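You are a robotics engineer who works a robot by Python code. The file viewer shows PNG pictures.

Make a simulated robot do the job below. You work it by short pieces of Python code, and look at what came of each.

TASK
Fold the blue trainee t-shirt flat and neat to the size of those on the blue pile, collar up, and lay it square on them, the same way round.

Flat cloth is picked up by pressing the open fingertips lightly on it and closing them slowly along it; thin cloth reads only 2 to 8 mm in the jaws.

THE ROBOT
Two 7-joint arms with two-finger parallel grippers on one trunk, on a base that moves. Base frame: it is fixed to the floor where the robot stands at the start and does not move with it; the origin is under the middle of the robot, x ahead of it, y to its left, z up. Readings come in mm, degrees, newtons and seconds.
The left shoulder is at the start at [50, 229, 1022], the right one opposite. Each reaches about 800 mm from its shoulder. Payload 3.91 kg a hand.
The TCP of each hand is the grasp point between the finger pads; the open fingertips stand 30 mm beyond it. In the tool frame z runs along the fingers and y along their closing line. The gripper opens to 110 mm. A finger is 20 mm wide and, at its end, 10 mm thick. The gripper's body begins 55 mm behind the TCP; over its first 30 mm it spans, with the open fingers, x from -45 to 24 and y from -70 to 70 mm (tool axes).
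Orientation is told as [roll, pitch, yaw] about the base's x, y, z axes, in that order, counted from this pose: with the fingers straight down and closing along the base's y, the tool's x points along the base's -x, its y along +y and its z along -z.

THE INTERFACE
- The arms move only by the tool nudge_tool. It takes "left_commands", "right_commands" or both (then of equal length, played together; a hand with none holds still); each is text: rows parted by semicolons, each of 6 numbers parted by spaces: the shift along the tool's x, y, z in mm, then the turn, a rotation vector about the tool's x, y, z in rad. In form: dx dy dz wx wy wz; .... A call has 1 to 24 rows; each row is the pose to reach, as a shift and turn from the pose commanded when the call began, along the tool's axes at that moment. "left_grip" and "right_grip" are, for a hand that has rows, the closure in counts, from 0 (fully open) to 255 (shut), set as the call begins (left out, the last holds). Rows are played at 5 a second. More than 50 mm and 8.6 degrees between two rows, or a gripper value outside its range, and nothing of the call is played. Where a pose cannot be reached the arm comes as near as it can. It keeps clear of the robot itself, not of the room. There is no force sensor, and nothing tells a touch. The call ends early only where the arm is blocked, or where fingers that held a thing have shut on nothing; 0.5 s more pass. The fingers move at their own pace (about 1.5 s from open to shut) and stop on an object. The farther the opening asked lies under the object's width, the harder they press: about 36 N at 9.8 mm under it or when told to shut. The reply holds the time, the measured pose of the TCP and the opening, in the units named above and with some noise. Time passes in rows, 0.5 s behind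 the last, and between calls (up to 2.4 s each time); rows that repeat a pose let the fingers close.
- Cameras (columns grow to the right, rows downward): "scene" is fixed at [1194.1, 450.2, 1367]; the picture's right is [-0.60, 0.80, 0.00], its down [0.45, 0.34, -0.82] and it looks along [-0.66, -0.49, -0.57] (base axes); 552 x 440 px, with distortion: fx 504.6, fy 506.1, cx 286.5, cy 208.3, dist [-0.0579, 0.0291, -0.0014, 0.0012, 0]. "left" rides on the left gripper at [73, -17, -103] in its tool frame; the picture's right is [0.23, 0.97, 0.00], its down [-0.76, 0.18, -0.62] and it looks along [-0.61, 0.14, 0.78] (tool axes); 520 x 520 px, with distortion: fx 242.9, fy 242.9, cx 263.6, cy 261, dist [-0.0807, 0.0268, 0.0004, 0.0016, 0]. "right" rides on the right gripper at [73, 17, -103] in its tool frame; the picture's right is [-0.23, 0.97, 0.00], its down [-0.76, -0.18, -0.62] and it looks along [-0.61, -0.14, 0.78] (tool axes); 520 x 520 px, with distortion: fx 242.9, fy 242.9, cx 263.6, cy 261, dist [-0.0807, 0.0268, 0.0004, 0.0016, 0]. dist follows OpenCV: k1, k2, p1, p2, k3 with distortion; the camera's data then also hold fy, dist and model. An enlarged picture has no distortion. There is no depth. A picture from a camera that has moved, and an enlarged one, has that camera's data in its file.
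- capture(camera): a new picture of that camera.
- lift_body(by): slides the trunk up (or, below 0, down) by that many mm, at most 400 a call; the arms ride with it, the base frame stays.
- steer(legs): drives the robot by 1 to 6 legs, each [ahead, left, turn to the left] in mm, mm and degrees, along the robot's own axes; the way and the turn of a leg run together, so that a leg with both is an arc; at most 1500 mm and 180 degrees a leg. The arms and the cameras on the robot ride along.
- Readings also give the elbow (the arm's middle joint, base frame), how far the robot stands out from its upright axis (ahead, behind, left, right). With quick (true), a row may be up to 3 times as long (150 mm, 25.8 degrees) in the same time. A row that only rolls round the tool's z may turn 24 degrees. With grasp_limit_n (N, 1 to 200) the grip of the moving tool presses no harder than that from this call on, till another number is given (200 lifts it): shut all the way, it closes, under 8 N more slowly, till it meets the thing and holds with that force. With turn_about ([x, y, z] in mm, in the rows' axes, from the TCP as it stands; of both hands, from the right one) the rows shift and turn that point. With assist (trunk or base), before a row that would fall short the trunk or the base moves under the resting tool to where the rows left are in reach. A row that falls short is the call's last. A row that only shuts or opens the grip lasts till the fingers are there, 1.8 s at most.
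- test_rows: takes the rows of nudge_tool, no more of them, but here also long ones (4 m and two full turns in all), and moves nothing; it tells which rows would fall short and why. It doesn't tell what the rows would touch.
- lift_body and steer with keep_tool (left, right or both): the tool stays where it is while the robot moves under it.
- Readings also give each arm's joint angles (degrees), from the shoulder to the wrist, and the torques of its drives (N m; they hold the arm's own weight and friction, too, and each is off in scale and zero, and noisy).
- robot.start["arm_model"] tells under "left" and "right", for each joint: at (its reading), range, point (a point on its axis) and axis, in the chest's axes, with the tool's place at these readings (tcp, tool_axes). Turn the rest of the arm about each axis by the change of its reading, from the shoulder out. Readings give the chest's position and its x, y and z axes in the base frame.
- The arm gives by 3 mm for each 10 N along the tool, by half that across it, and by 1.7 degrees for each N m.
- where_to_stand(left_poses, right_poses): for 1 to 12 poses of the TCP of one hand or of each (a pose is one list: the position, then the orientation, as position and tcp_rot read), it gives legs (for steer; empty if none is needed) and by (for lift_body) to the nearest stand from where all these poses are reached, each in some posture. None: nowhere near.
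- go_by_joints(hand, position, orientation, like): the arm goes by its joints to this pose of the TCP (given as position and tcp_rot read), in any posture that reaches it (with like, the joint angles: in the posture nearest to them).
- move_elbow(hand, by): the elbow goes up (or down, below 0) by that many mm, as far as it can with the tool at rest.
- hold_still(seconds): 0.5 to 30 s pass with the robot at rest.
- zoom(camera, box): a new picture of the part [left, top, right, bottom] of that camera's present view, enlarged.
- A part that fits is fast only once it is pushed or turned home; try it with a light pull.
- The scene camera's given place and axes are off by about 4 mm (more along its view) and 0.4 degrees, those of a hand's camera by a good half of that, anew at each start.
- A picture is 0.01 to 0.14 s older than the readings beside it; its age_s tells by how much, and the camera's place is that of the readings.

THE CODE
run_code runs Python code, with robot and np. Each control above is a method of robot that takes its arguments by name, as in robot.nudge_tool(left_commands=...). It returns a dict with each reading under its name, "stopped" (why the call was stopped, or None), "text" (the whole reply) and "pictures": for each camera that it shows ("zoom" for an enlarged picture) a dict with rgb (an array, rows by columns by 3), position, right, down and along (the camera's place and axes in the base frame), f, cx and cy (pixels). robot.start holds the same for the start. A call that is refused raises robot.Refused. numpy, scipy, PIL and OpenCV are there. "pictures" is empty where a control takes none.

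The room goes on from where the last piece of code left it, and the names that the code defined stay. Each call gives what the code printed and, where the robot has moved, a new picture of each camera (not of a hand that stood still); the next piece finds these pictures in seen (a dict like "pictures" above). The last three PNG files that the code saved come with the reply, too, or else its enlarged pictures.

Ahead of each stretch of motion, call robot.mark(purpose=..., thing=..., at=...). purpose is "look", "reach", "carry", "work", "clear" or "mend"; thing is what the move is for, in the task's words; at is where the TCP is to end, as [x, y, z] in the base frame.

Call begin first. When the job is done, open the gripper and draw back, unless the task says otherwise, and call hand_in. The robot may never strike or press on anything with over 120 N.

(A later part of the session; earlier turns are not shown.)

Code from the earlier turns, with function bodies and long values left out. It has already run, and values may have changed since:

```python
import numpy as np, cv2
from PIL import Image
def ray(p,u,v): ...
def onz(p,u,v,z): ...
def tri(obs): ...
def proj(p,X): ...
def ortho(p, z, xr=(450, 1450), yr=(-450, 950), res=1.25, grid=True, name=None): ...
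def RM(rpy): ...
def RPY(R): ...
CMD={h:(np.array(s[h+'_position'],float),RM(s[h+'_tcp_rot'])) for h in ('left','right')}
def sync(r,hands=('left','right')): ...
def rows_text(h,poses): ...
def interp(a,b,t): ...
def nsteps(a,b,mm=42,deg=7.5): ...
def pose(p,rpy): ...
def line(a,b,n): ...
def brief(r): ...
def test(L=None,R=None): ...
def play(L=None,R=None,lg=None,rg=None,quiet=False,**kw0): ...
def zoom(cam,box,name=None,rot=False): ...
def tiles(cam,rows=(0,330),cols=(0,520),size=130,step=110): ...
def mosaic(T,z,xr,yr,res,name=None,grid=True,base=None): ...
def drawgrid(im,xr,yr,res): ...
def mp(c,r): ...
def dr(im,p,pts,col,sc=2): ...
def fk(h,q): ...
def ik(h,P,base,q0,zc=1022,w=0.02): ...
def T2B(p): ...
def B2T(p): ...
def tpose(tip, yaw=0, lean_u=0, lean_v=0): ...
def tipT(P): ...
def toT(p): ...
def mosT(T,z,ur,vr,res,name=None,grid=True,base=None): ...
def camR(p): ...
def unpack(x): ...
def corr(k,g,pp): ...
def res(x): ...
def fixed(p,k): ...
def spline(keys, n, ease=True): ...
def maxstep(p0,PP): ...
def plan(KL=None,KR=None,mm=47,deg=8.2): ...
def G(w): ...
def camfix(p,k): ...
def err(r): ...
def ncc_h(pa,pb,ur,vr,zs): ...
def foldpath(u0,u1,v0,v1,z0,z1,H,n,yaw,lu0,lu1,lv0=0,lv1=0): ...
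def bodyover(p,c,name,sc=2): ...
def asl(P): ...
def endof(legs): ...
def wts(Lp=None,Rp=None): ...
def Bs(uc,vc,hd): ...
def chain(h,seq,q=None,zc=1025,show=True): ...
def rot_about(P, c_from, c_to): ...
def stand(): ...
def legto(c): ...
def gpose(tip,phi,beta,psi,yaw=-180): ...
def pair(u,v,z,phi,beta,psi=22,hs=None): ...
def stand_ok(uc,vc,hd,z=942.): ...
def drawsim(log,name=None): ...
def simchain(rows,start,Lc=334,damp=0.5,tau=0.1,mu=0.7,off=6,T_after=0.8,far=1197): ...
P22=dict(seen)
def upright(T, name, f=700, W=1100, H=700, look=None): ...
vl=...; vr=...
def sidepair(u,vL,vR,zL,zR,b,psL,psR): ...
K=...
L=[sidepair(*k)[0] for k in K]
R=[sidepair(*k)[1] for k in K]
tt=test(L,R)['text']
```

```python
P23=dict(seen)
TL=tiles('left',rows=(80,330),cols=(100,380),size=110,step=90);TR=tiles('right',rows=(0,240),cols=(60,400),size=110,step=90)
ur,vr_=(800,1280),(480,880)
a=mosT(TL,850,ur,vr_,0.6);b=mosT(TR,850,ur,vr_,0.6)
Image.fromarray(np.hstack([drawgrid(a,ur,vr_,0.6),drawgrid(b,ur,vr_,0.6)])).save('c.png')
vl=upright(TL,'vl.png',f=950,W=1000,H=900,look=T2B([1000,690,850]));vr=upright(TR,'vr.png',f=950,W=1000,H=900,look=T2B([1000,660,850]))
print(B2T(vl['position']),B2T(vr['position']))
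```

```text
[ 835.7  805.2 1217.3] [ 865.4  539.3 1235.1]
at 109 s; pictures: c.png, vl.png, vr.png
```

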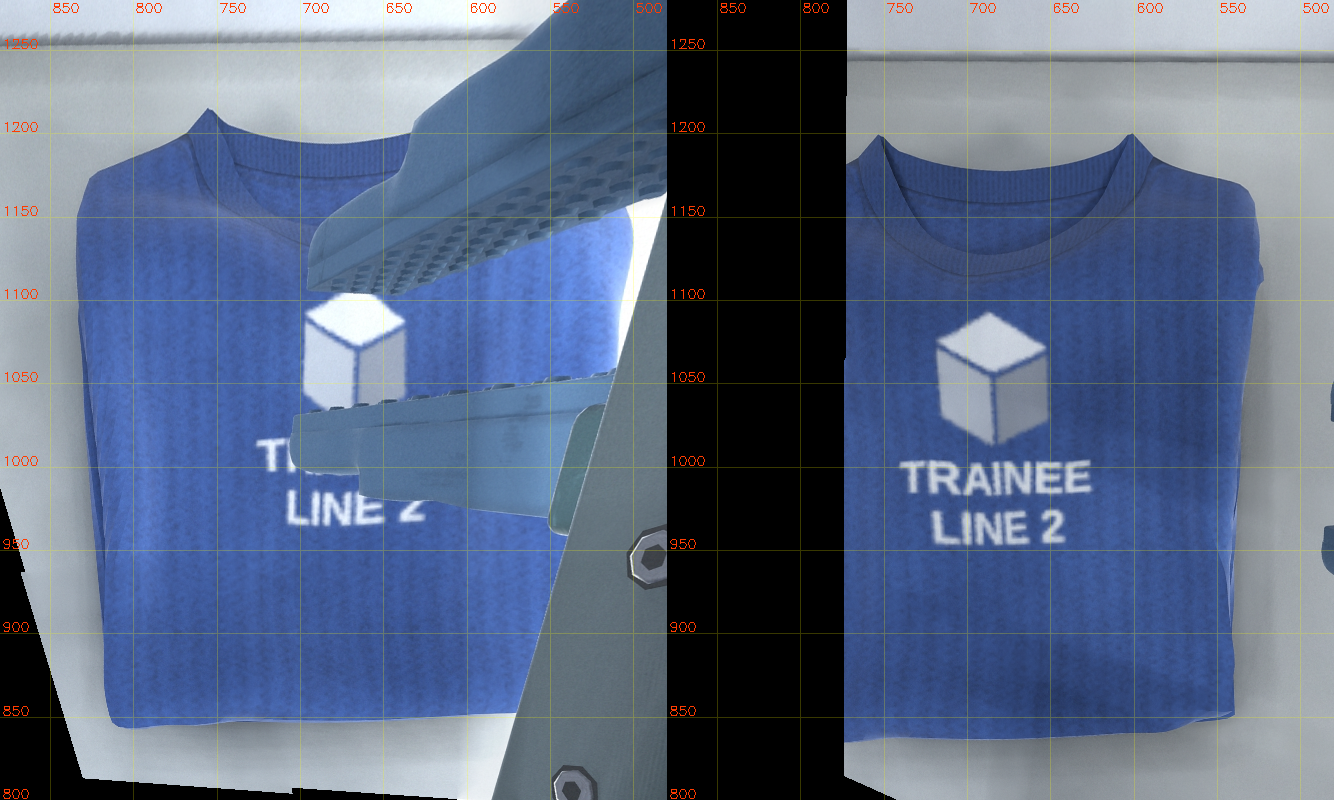

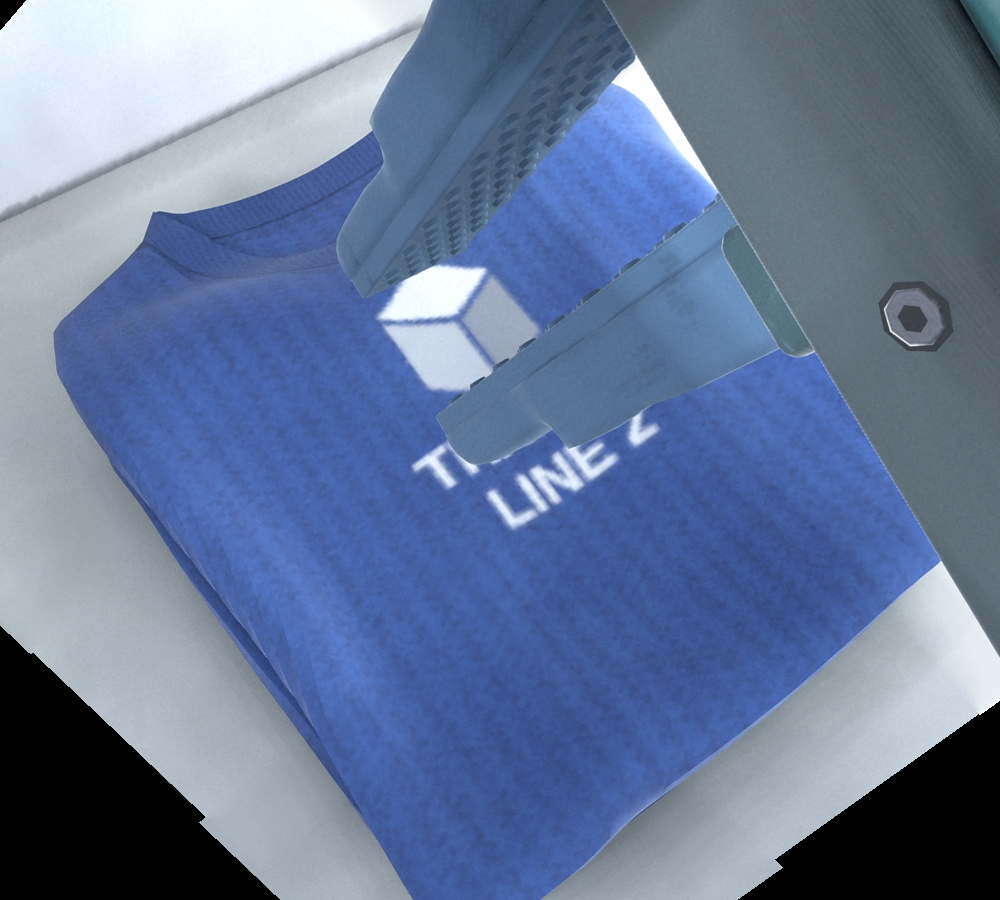

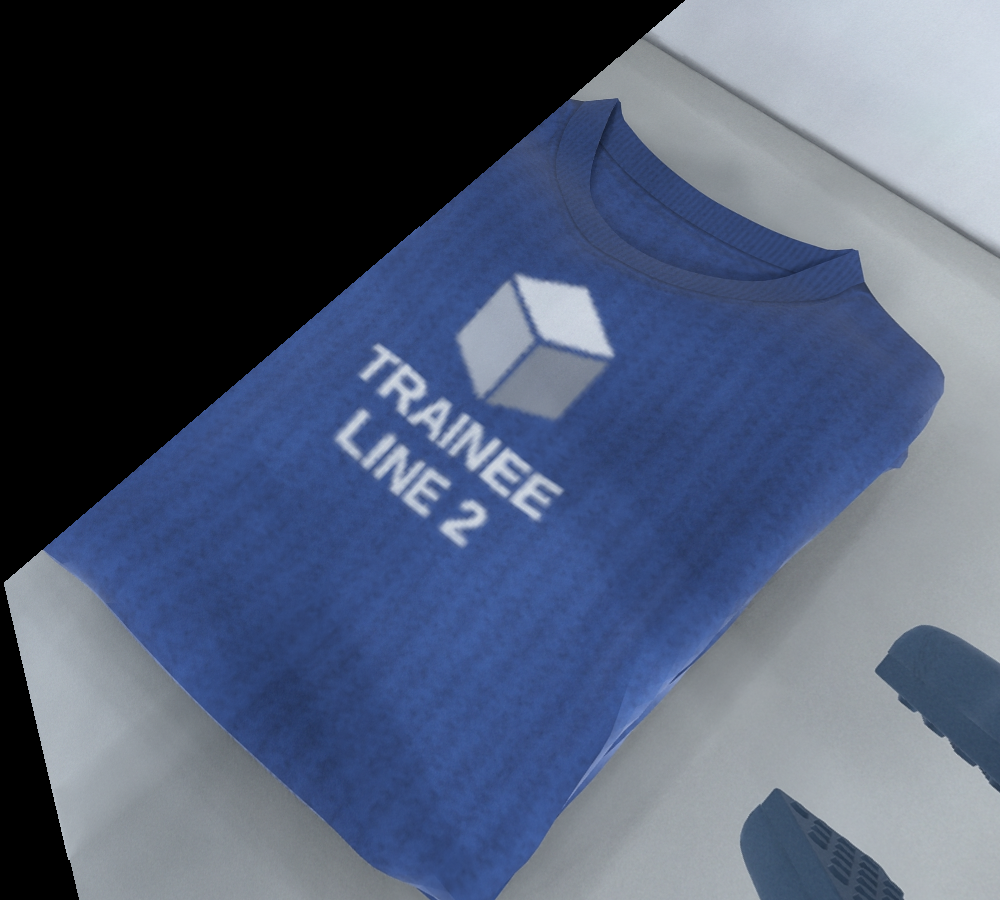

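```python
def vcam(o,look,f,W,H):
    o=np.array(o,float);a=np.array(look,float)-o;a/=np.linalg.norm(a);rr=np.cross(a,[0,0,1.]);rr/=np.linalg.norm(rr)
    return dict(position=o,right=rr,down=np.cross(a,rr),along=a,f=f,cx=W/2,cy=H/2)
old=vcam(P22['right']['position'],T2B([900,620,845]),750,1100,700);old['position']=old['position']+T2B([-22,-2.6,0])
for nm,a_,b_ in (('cube centre',(522,61),(537,334)),('cube left',(472,37),(516,275)),('cube right',(606,68),(614,356)),('cube bottom',(502,97),(485,398)),('T',(343,98),(372,352)),('E',(637,123),(555,500)),('L',(338,150),(337,437)),('2',(567,161),(463,545))):
    X_,e=tri([(old,*a_),(vr,*b_)]);print(nm,B2T(X_),e)
# dense stereo left/right, with a u offset search
ur,vr_=(830,1220),(520,790);res=0.8
zs_=np.arange(820,905,2.0)
def hp(im):
    i=im.astype(np.float32).sum(2);i=cv2.GaussianBlur(i,(0,0),1.0)-cv2.GaussianBlur(i,(0,0),6);return i/np.sqrt(cv2.GaussianBlur(i*i,(0,0),10)+1)
A=[hp(mosT(TL,z,ur,vr_,res,grid=False)) for z in zs_];B=[hp(mosT(TR,z,ur,vr_,res,grid=False)) for z in zs_]
best=None
for du in range(0,18,1):
    S=np.array([cv2.GaussianBlur(np.roll(a,du,0)*b,(0,0),9) for a,b in zip(A,B)]);sc=S.max(0).mean()
    if best is None or sc>best[0]: best=(sc,du,S)
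sc,du,S=best;print(sc,du*res)
Z=zs_[S.argmax(0)];C=S.max(0)
for u in range(1200,840,-25):
    print(u,' '.join(('%4d'%Z[int((ur[1]-u)/res),int((vr_[1]-v)/res)] if C[int((ur[1]-u)/res),int((vr_[1]-v)/res)]>0.35 else '   .') for v in range(770,530,-20)))
```

```text
cube centre [1050.   678.2  864.9] [3.5, 3.5]
cube left [1065.5  704.9  869.5] [3.3, 3.3]
cube right [1066.7  646.1  860.1] [3.5, 3.5]
cube bottom [1011.1  674.7  861.4] [3.7, 3.7]
T [994.6 730.1 861.3] [2.8, 2.8]
E [994.3 620.5 861.1] [2.9, 2.9]
L [955.2 712.5 856.9] [3.2, 3.2]
2 [953.7 635.4 861.1] [3.3, 3.3]
0.40978813 10.4
1200  838    .    .  870    .  872  870    .    .    .    .    .
1175    .    .  862  864    .    .    .    .  830    .    .    .
1150  856    .  854    .  880  888    .    .    .    .    .  876
1125  820  820    .  866    .  904  866  872    .    .    .    .
1100  844  842  860    .    .  896    .    .    .  838  822  824
1075  820  882  824    .  870  878    .  832  854  856  862  848
1050  848  882  822  878  878  874  870  832  870  890    .    .
1025  848  882    .  874  872  874  870    .    .    .    .    .
1000  850  884  870  838    .    .    .    .    .    .    .    .
975  850  884    .  870  862  854    .    .    .    .    .    .
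950  850  886    .  866  862  864  870  872  870  868  834    .
925  852  886  868  862  860  860  862  868  868  866  870  820
900  852  886  868  862  860  858  860  866  866  866  852    .
875  854  834  872  868  864  862  864  868  870  870    .    .
850  856  888  858  856  870  868  870  854  856  856    .    .
at 109 s; pictures: none, as the robot has not moved
```

```python
oldL=vcam(P22['left']['position'],T2B([900,790,845]),900,1100,700);oldL['position']=oldL['position']+T2B([-23.5,-2.9,0])
def onu(p,c,r_,u):
    o,d=ray(p,c,r_);o=B2T(o);d=B2T(d);return o+d*(u-o[0])/d[0]
for c,r_ in ((370,54),(450,44),(550,44),(650,48),(700,50)):
    print('L',[onu(oldL,c,r_,u).round(0) for u in (1070,1110,1150)])
for c,r_ in ((330,8),(400,12),(500,31),(650,40),(760,33),(850,31),(900,43)):
    print('R',[onu(old,c,r_,u).round(0) for u in (1070,1110,1150)])
print('wall line from L',onu(oldL,250,163,1325),' from R',onu(old,950,131,1325))
```

```text
L [array([1070.,  828.,  880.]), array([1110.,  830.,  876.]), array([1150.,  833.,  873.])]
L [array([1070.,  799.,  883.]), array([1110.,  798.,  880.]), array([1150.,  797.,  877.])]
L [array([1070.,  763.,  883.]), array([1110.,  757.,  879.]), array([1150.,  752.,  876.])]
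L [array([1070.,  725.,  881.]), array([1110.,  716.,  877.]), array([1150.,  706.,  874.])]
L [array([1070.,  706.,  880.]), array([1110.,  694.,  876.]), array([1150.,  683.,  873.])]
R [array([1070.,  770.,  877.]), array([1110.,  793.,  869.]), array([1150.,  816.,  861.])]
R [array([1070.,  736.,  876.]), array([1110.,  755.,  868.]), array([1150.,  774.,  861.])]
R [array([1070.,  690.,  871.]), array([1110.,  704.,  862.]), array([1150.,  717.,  854.])]
R [array([1070.,  625.,  871.]), array([1110.,  631.,  862.]), array([1150.,  636.,  854.])]
R [array([1070.,  582.,  876.]), array([1110.,  582.,  868.]), array([1150.,  582.,  860.])]
R [array([1070.,  548.,  878.]), array([1110.,  544.,  871.]), array([1150.,  540.,  863.])]
R [array([1070.,  529.,  875.]), array([1110.,  523.,  867.]), array([1150.,  517.,  859.])]
wall line from L [1325.   924.8  791.2]  from R [1325.   441.1  766.7]
at 109 s; pictures: none, as the robot has not moved
```

```python
TRb=TR
K1=[tpose([1000,745,1010],-50,34),tpose([1085,740,915],-8,44),tpose([1118,742,878],0,46)]
L,_=plan(K1,None)
L+=[tpose([1120,742,z],0,46) for z in (864,855,854,854,868)]
L+=[tpose([1120,v,z],0,46) for v,z in ((732,890),(700,902),(662,902),(630,892),(620,876),(618,863),(618,855),(618,854),(618,854),(618,870),(622,900))]
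L+=spline([L[-1],tpose([1060,690,975],0,38),tpose([960,760,1040],0,25)],7)
print(len(L),maxstep(CMD['left'],L))
tt=test(L[:24])['text'];print(tt)
tt2=test(L[::2])['text'];print(tt2)
```

```text
36 (np.float64(43.43409301831826), np.float64(8.020711183224627))
every row is in reach
every row is in reach
at 109 s; pictures: scene
```

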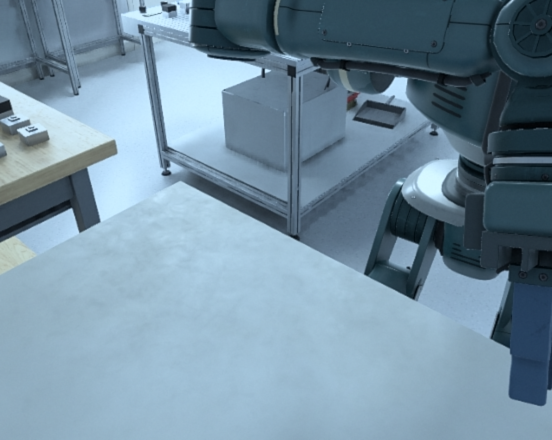

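```python
n1=len(L)-(12+7)-2
robot.mark(purpose='work',thing='folded blue t-shirt, pat it flat',at=list(L[n1-1][0].round()))
r=play(L[:n1],None,G(96),quiet=True);err(r)
P24={k:robot.capture(camera=k)['pictures'][k] for k in('left','right')}
```

```text
left tip [1119.8  741.5  860.4] cmd [1120.  742.  855.] w 96.2 tq [12.68, 1.32, 2.56, 1.68, 0.24, 0.02, 0.21]
right tip [ 912.6  509.7 1093. ] cmd [ 914.  510. 1092.] w 20.1 tq [12.93, 0.56, 6.7, -1.03, -0.47, -0.35, 0.12]
at 113 s; pictures: scene, left
```

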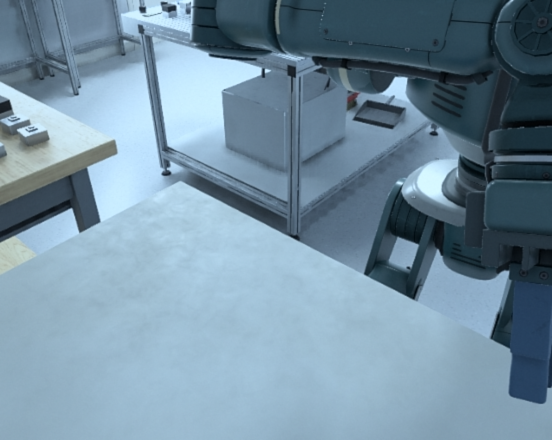

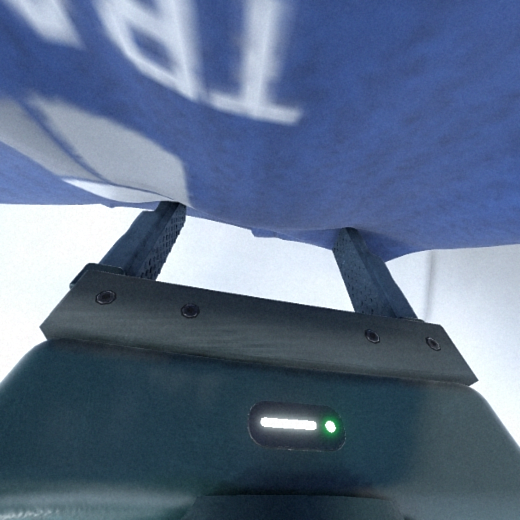

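```python
L=[tpose([1120,v,z],0,46) for v,z in ((742,872),(732,894),(700,905),(662,905),(630,896),(620,880),(618,866),(618,857),(618,856))]
r=play(L,None,quiet=True);err(r)
robot.mark(purpose='clear',thing='folded blue t-shirt on the blue pile',at=list(tpose([880,760,1010],0,35)[0].round()))
L=[tpose([1120,618,z],0,46) for z in (872,900)]
L+=spline([L[-1],tpose([1040,680,965],0,42),tpose([880,760,1010],0,35)],9)
tt=test(L)['text'];print(tt,maxstep(CMD['left'],L))
if 'every row' in tt:
    r=play(L,None,0,quiet=True);err(r)
    P25={k:robot.capture(camera=k)['pictures'][k] for k in('left','right')}
    TL=tiles('left',rows=(0,260),cols=(60,480),size=110,step=90);TR=tiles('right',rows=(0,240),cols=(60,400),size=110,step=90)
    ur,vr_=(800,1280),(480,880)
    a=mosT(TL,860,ur,vr_,0.8);b=mosT(TR,860,ur,vr_,0.8);c=mosT(TRb,860,ur,vr_,0.8)
    Image.fromarray(np.hstack([drawgrid(x,ur,vr_,0.8) for x in (a,b,c)])).save('c.png')
    vl=upright(TL,'vl.png',f=950,W=1100,H=800,look=T2B([1000,690,850]));print(B2T(vl['position']))
```

```text
left tip [1119.4  617.6  861. ] cmd [1120.  618.  856.] w 95.9 tq [12.1, -0.65, 3.02, 1.1, 0.13, -0.03, -0.19]
right tip [ 912.7  510.1 1092.7] cmd [ 914.  510. 1092.] w 20.1 tq [13.19, 0.35, 7.04, -1.26, -0.38, -0.31, 0.05]
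every row is in reach (np.float64(39.25853645009891), np.float64(1.4690347219949484))
left tip [ 879.2  758.7 1010. ] cmd [ 880.  760. 1010.] w 109.8 tq [9.64, 2.23, 6.55, 0.0, -0.17, 0.4, -0.04]
right tip [ 913.6  509.9 1092.1] cmd [ 914.  510. 1092.] w 20.1 tq [13.83, 0.27, 6.57, -1.34, -0.43, -0.32, 0.12]
[ 742.3  741.8 1075.8]
at 118 s; pictures: scene, left, c.png, vl.png
```

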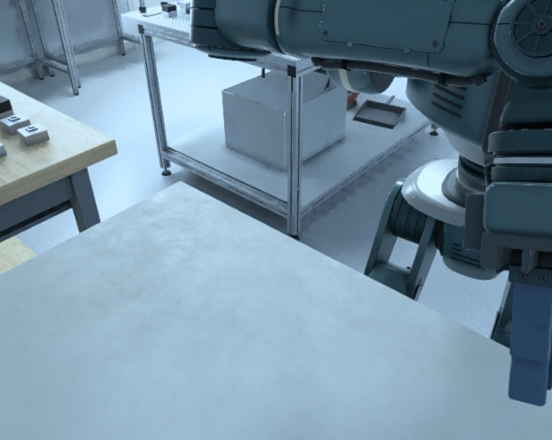

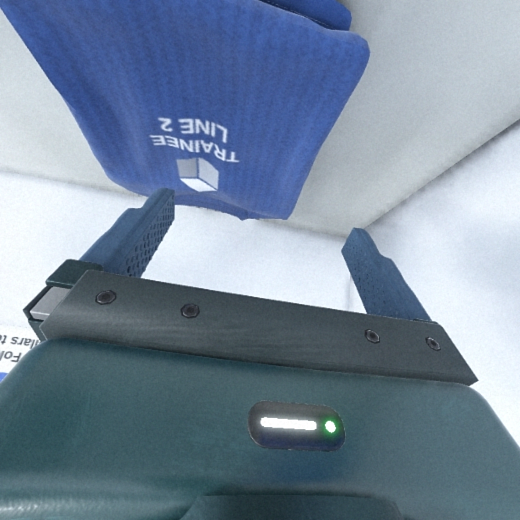

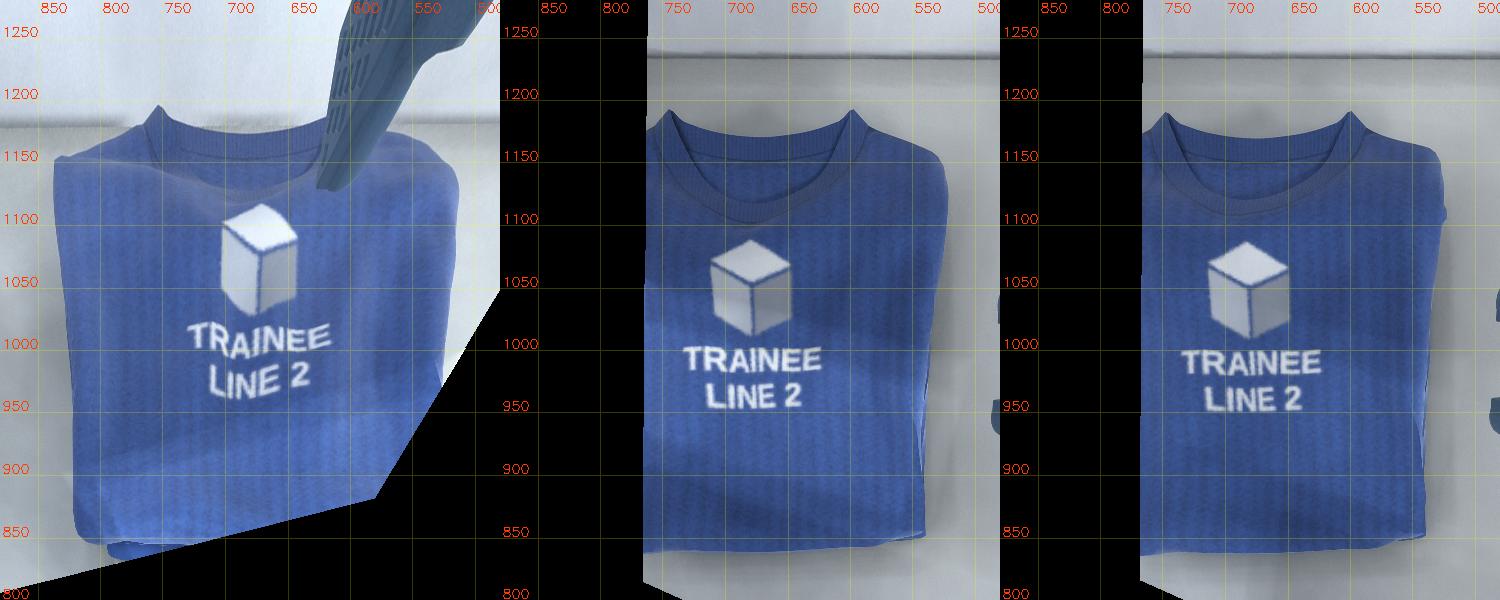

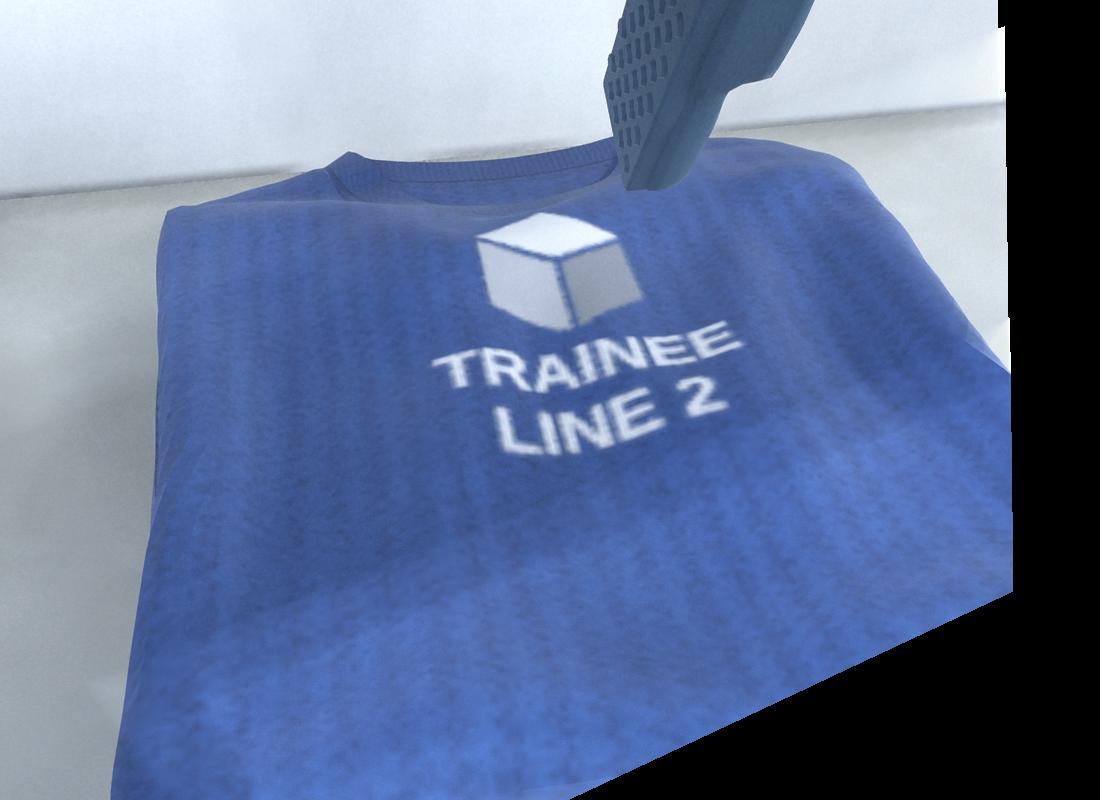

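```python
KL=[tpose([790,730,1060],0,38)];KR=[gpose([800,330,1090],80,-25,14)]
L,R=plan(KL,KR,mm=40)
tt=test(L,R)['text'];print(tt)
if 'every row' in tt:
    robot.mark(purpose='clear',thing='folded blue t-shirt on the blue pile',at=list(L[-1][0].round()))
    r=play(L,R,0,0)
    TL=tiles('left',rows=(0,260),cols=(60,480),size=110,step=90)
    vl=upright(TL,'vl.png',f=1100,W=1100,H=800,look=T2B([1000,690,840]))
```

```text
every row is in reach
left [810.7, 684.8, 1083.3] [-0.2, -38.1, -2.8] w 109.8 q [75.0, 90.9, -59.9, 130.0, 80.4, -68.4, 32.3] elb [437.9, 836.1, 1171.0]
right [803.2, 280.9, 1116.7] [25.7, 12.8, -97.1] w 109.5 q [111.4, 30.8, -83.5, 129.3, -93.3, 90.8, 26.2] elb [786.0, -38.9, 1267.0]
t 119.9 base [437.0, 292.0, 6.8] chest [437.6, 292.9, 1164.2] out [450.0, 300.0, 600.0, 430.0] stopped None
at 120 s; pictures: scene, right, left, vl.png
```

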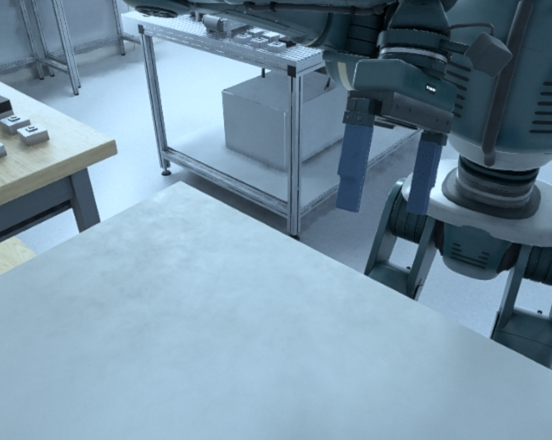

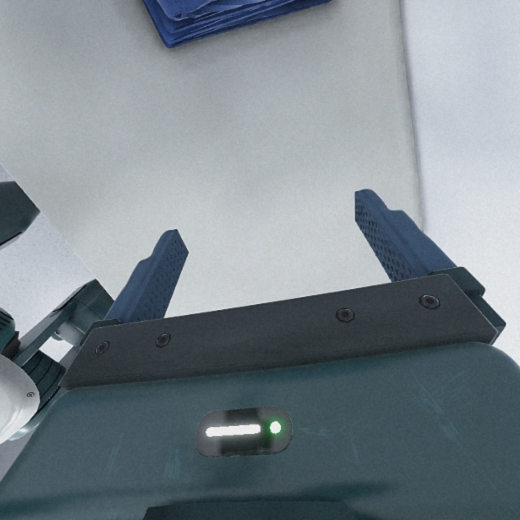

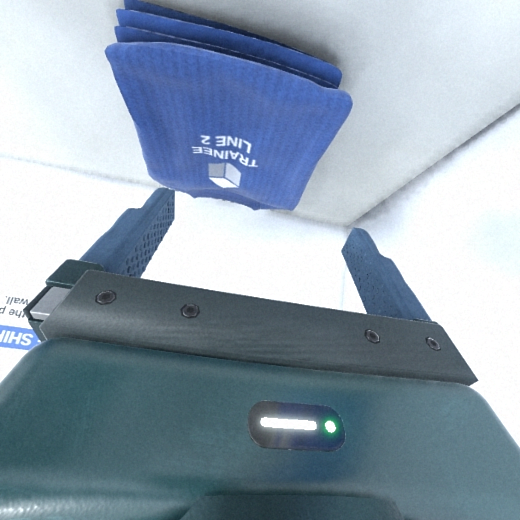

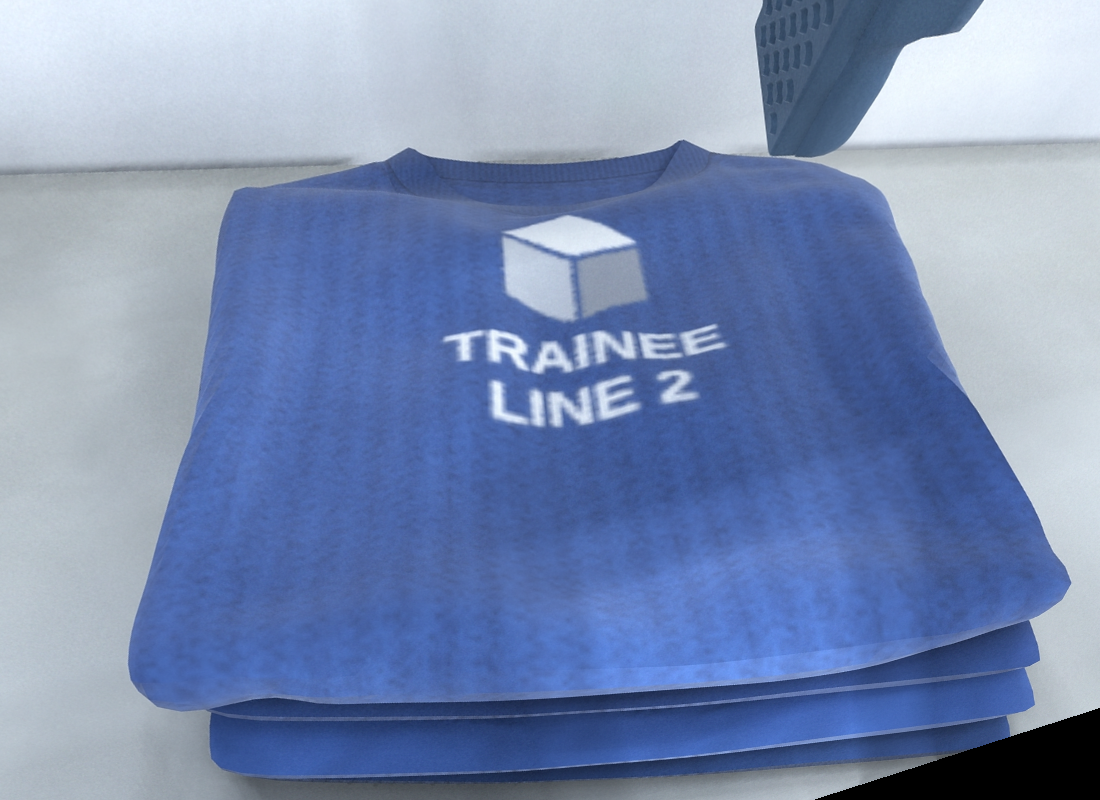

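Request:
hand_in()

```text
Handed in.
```

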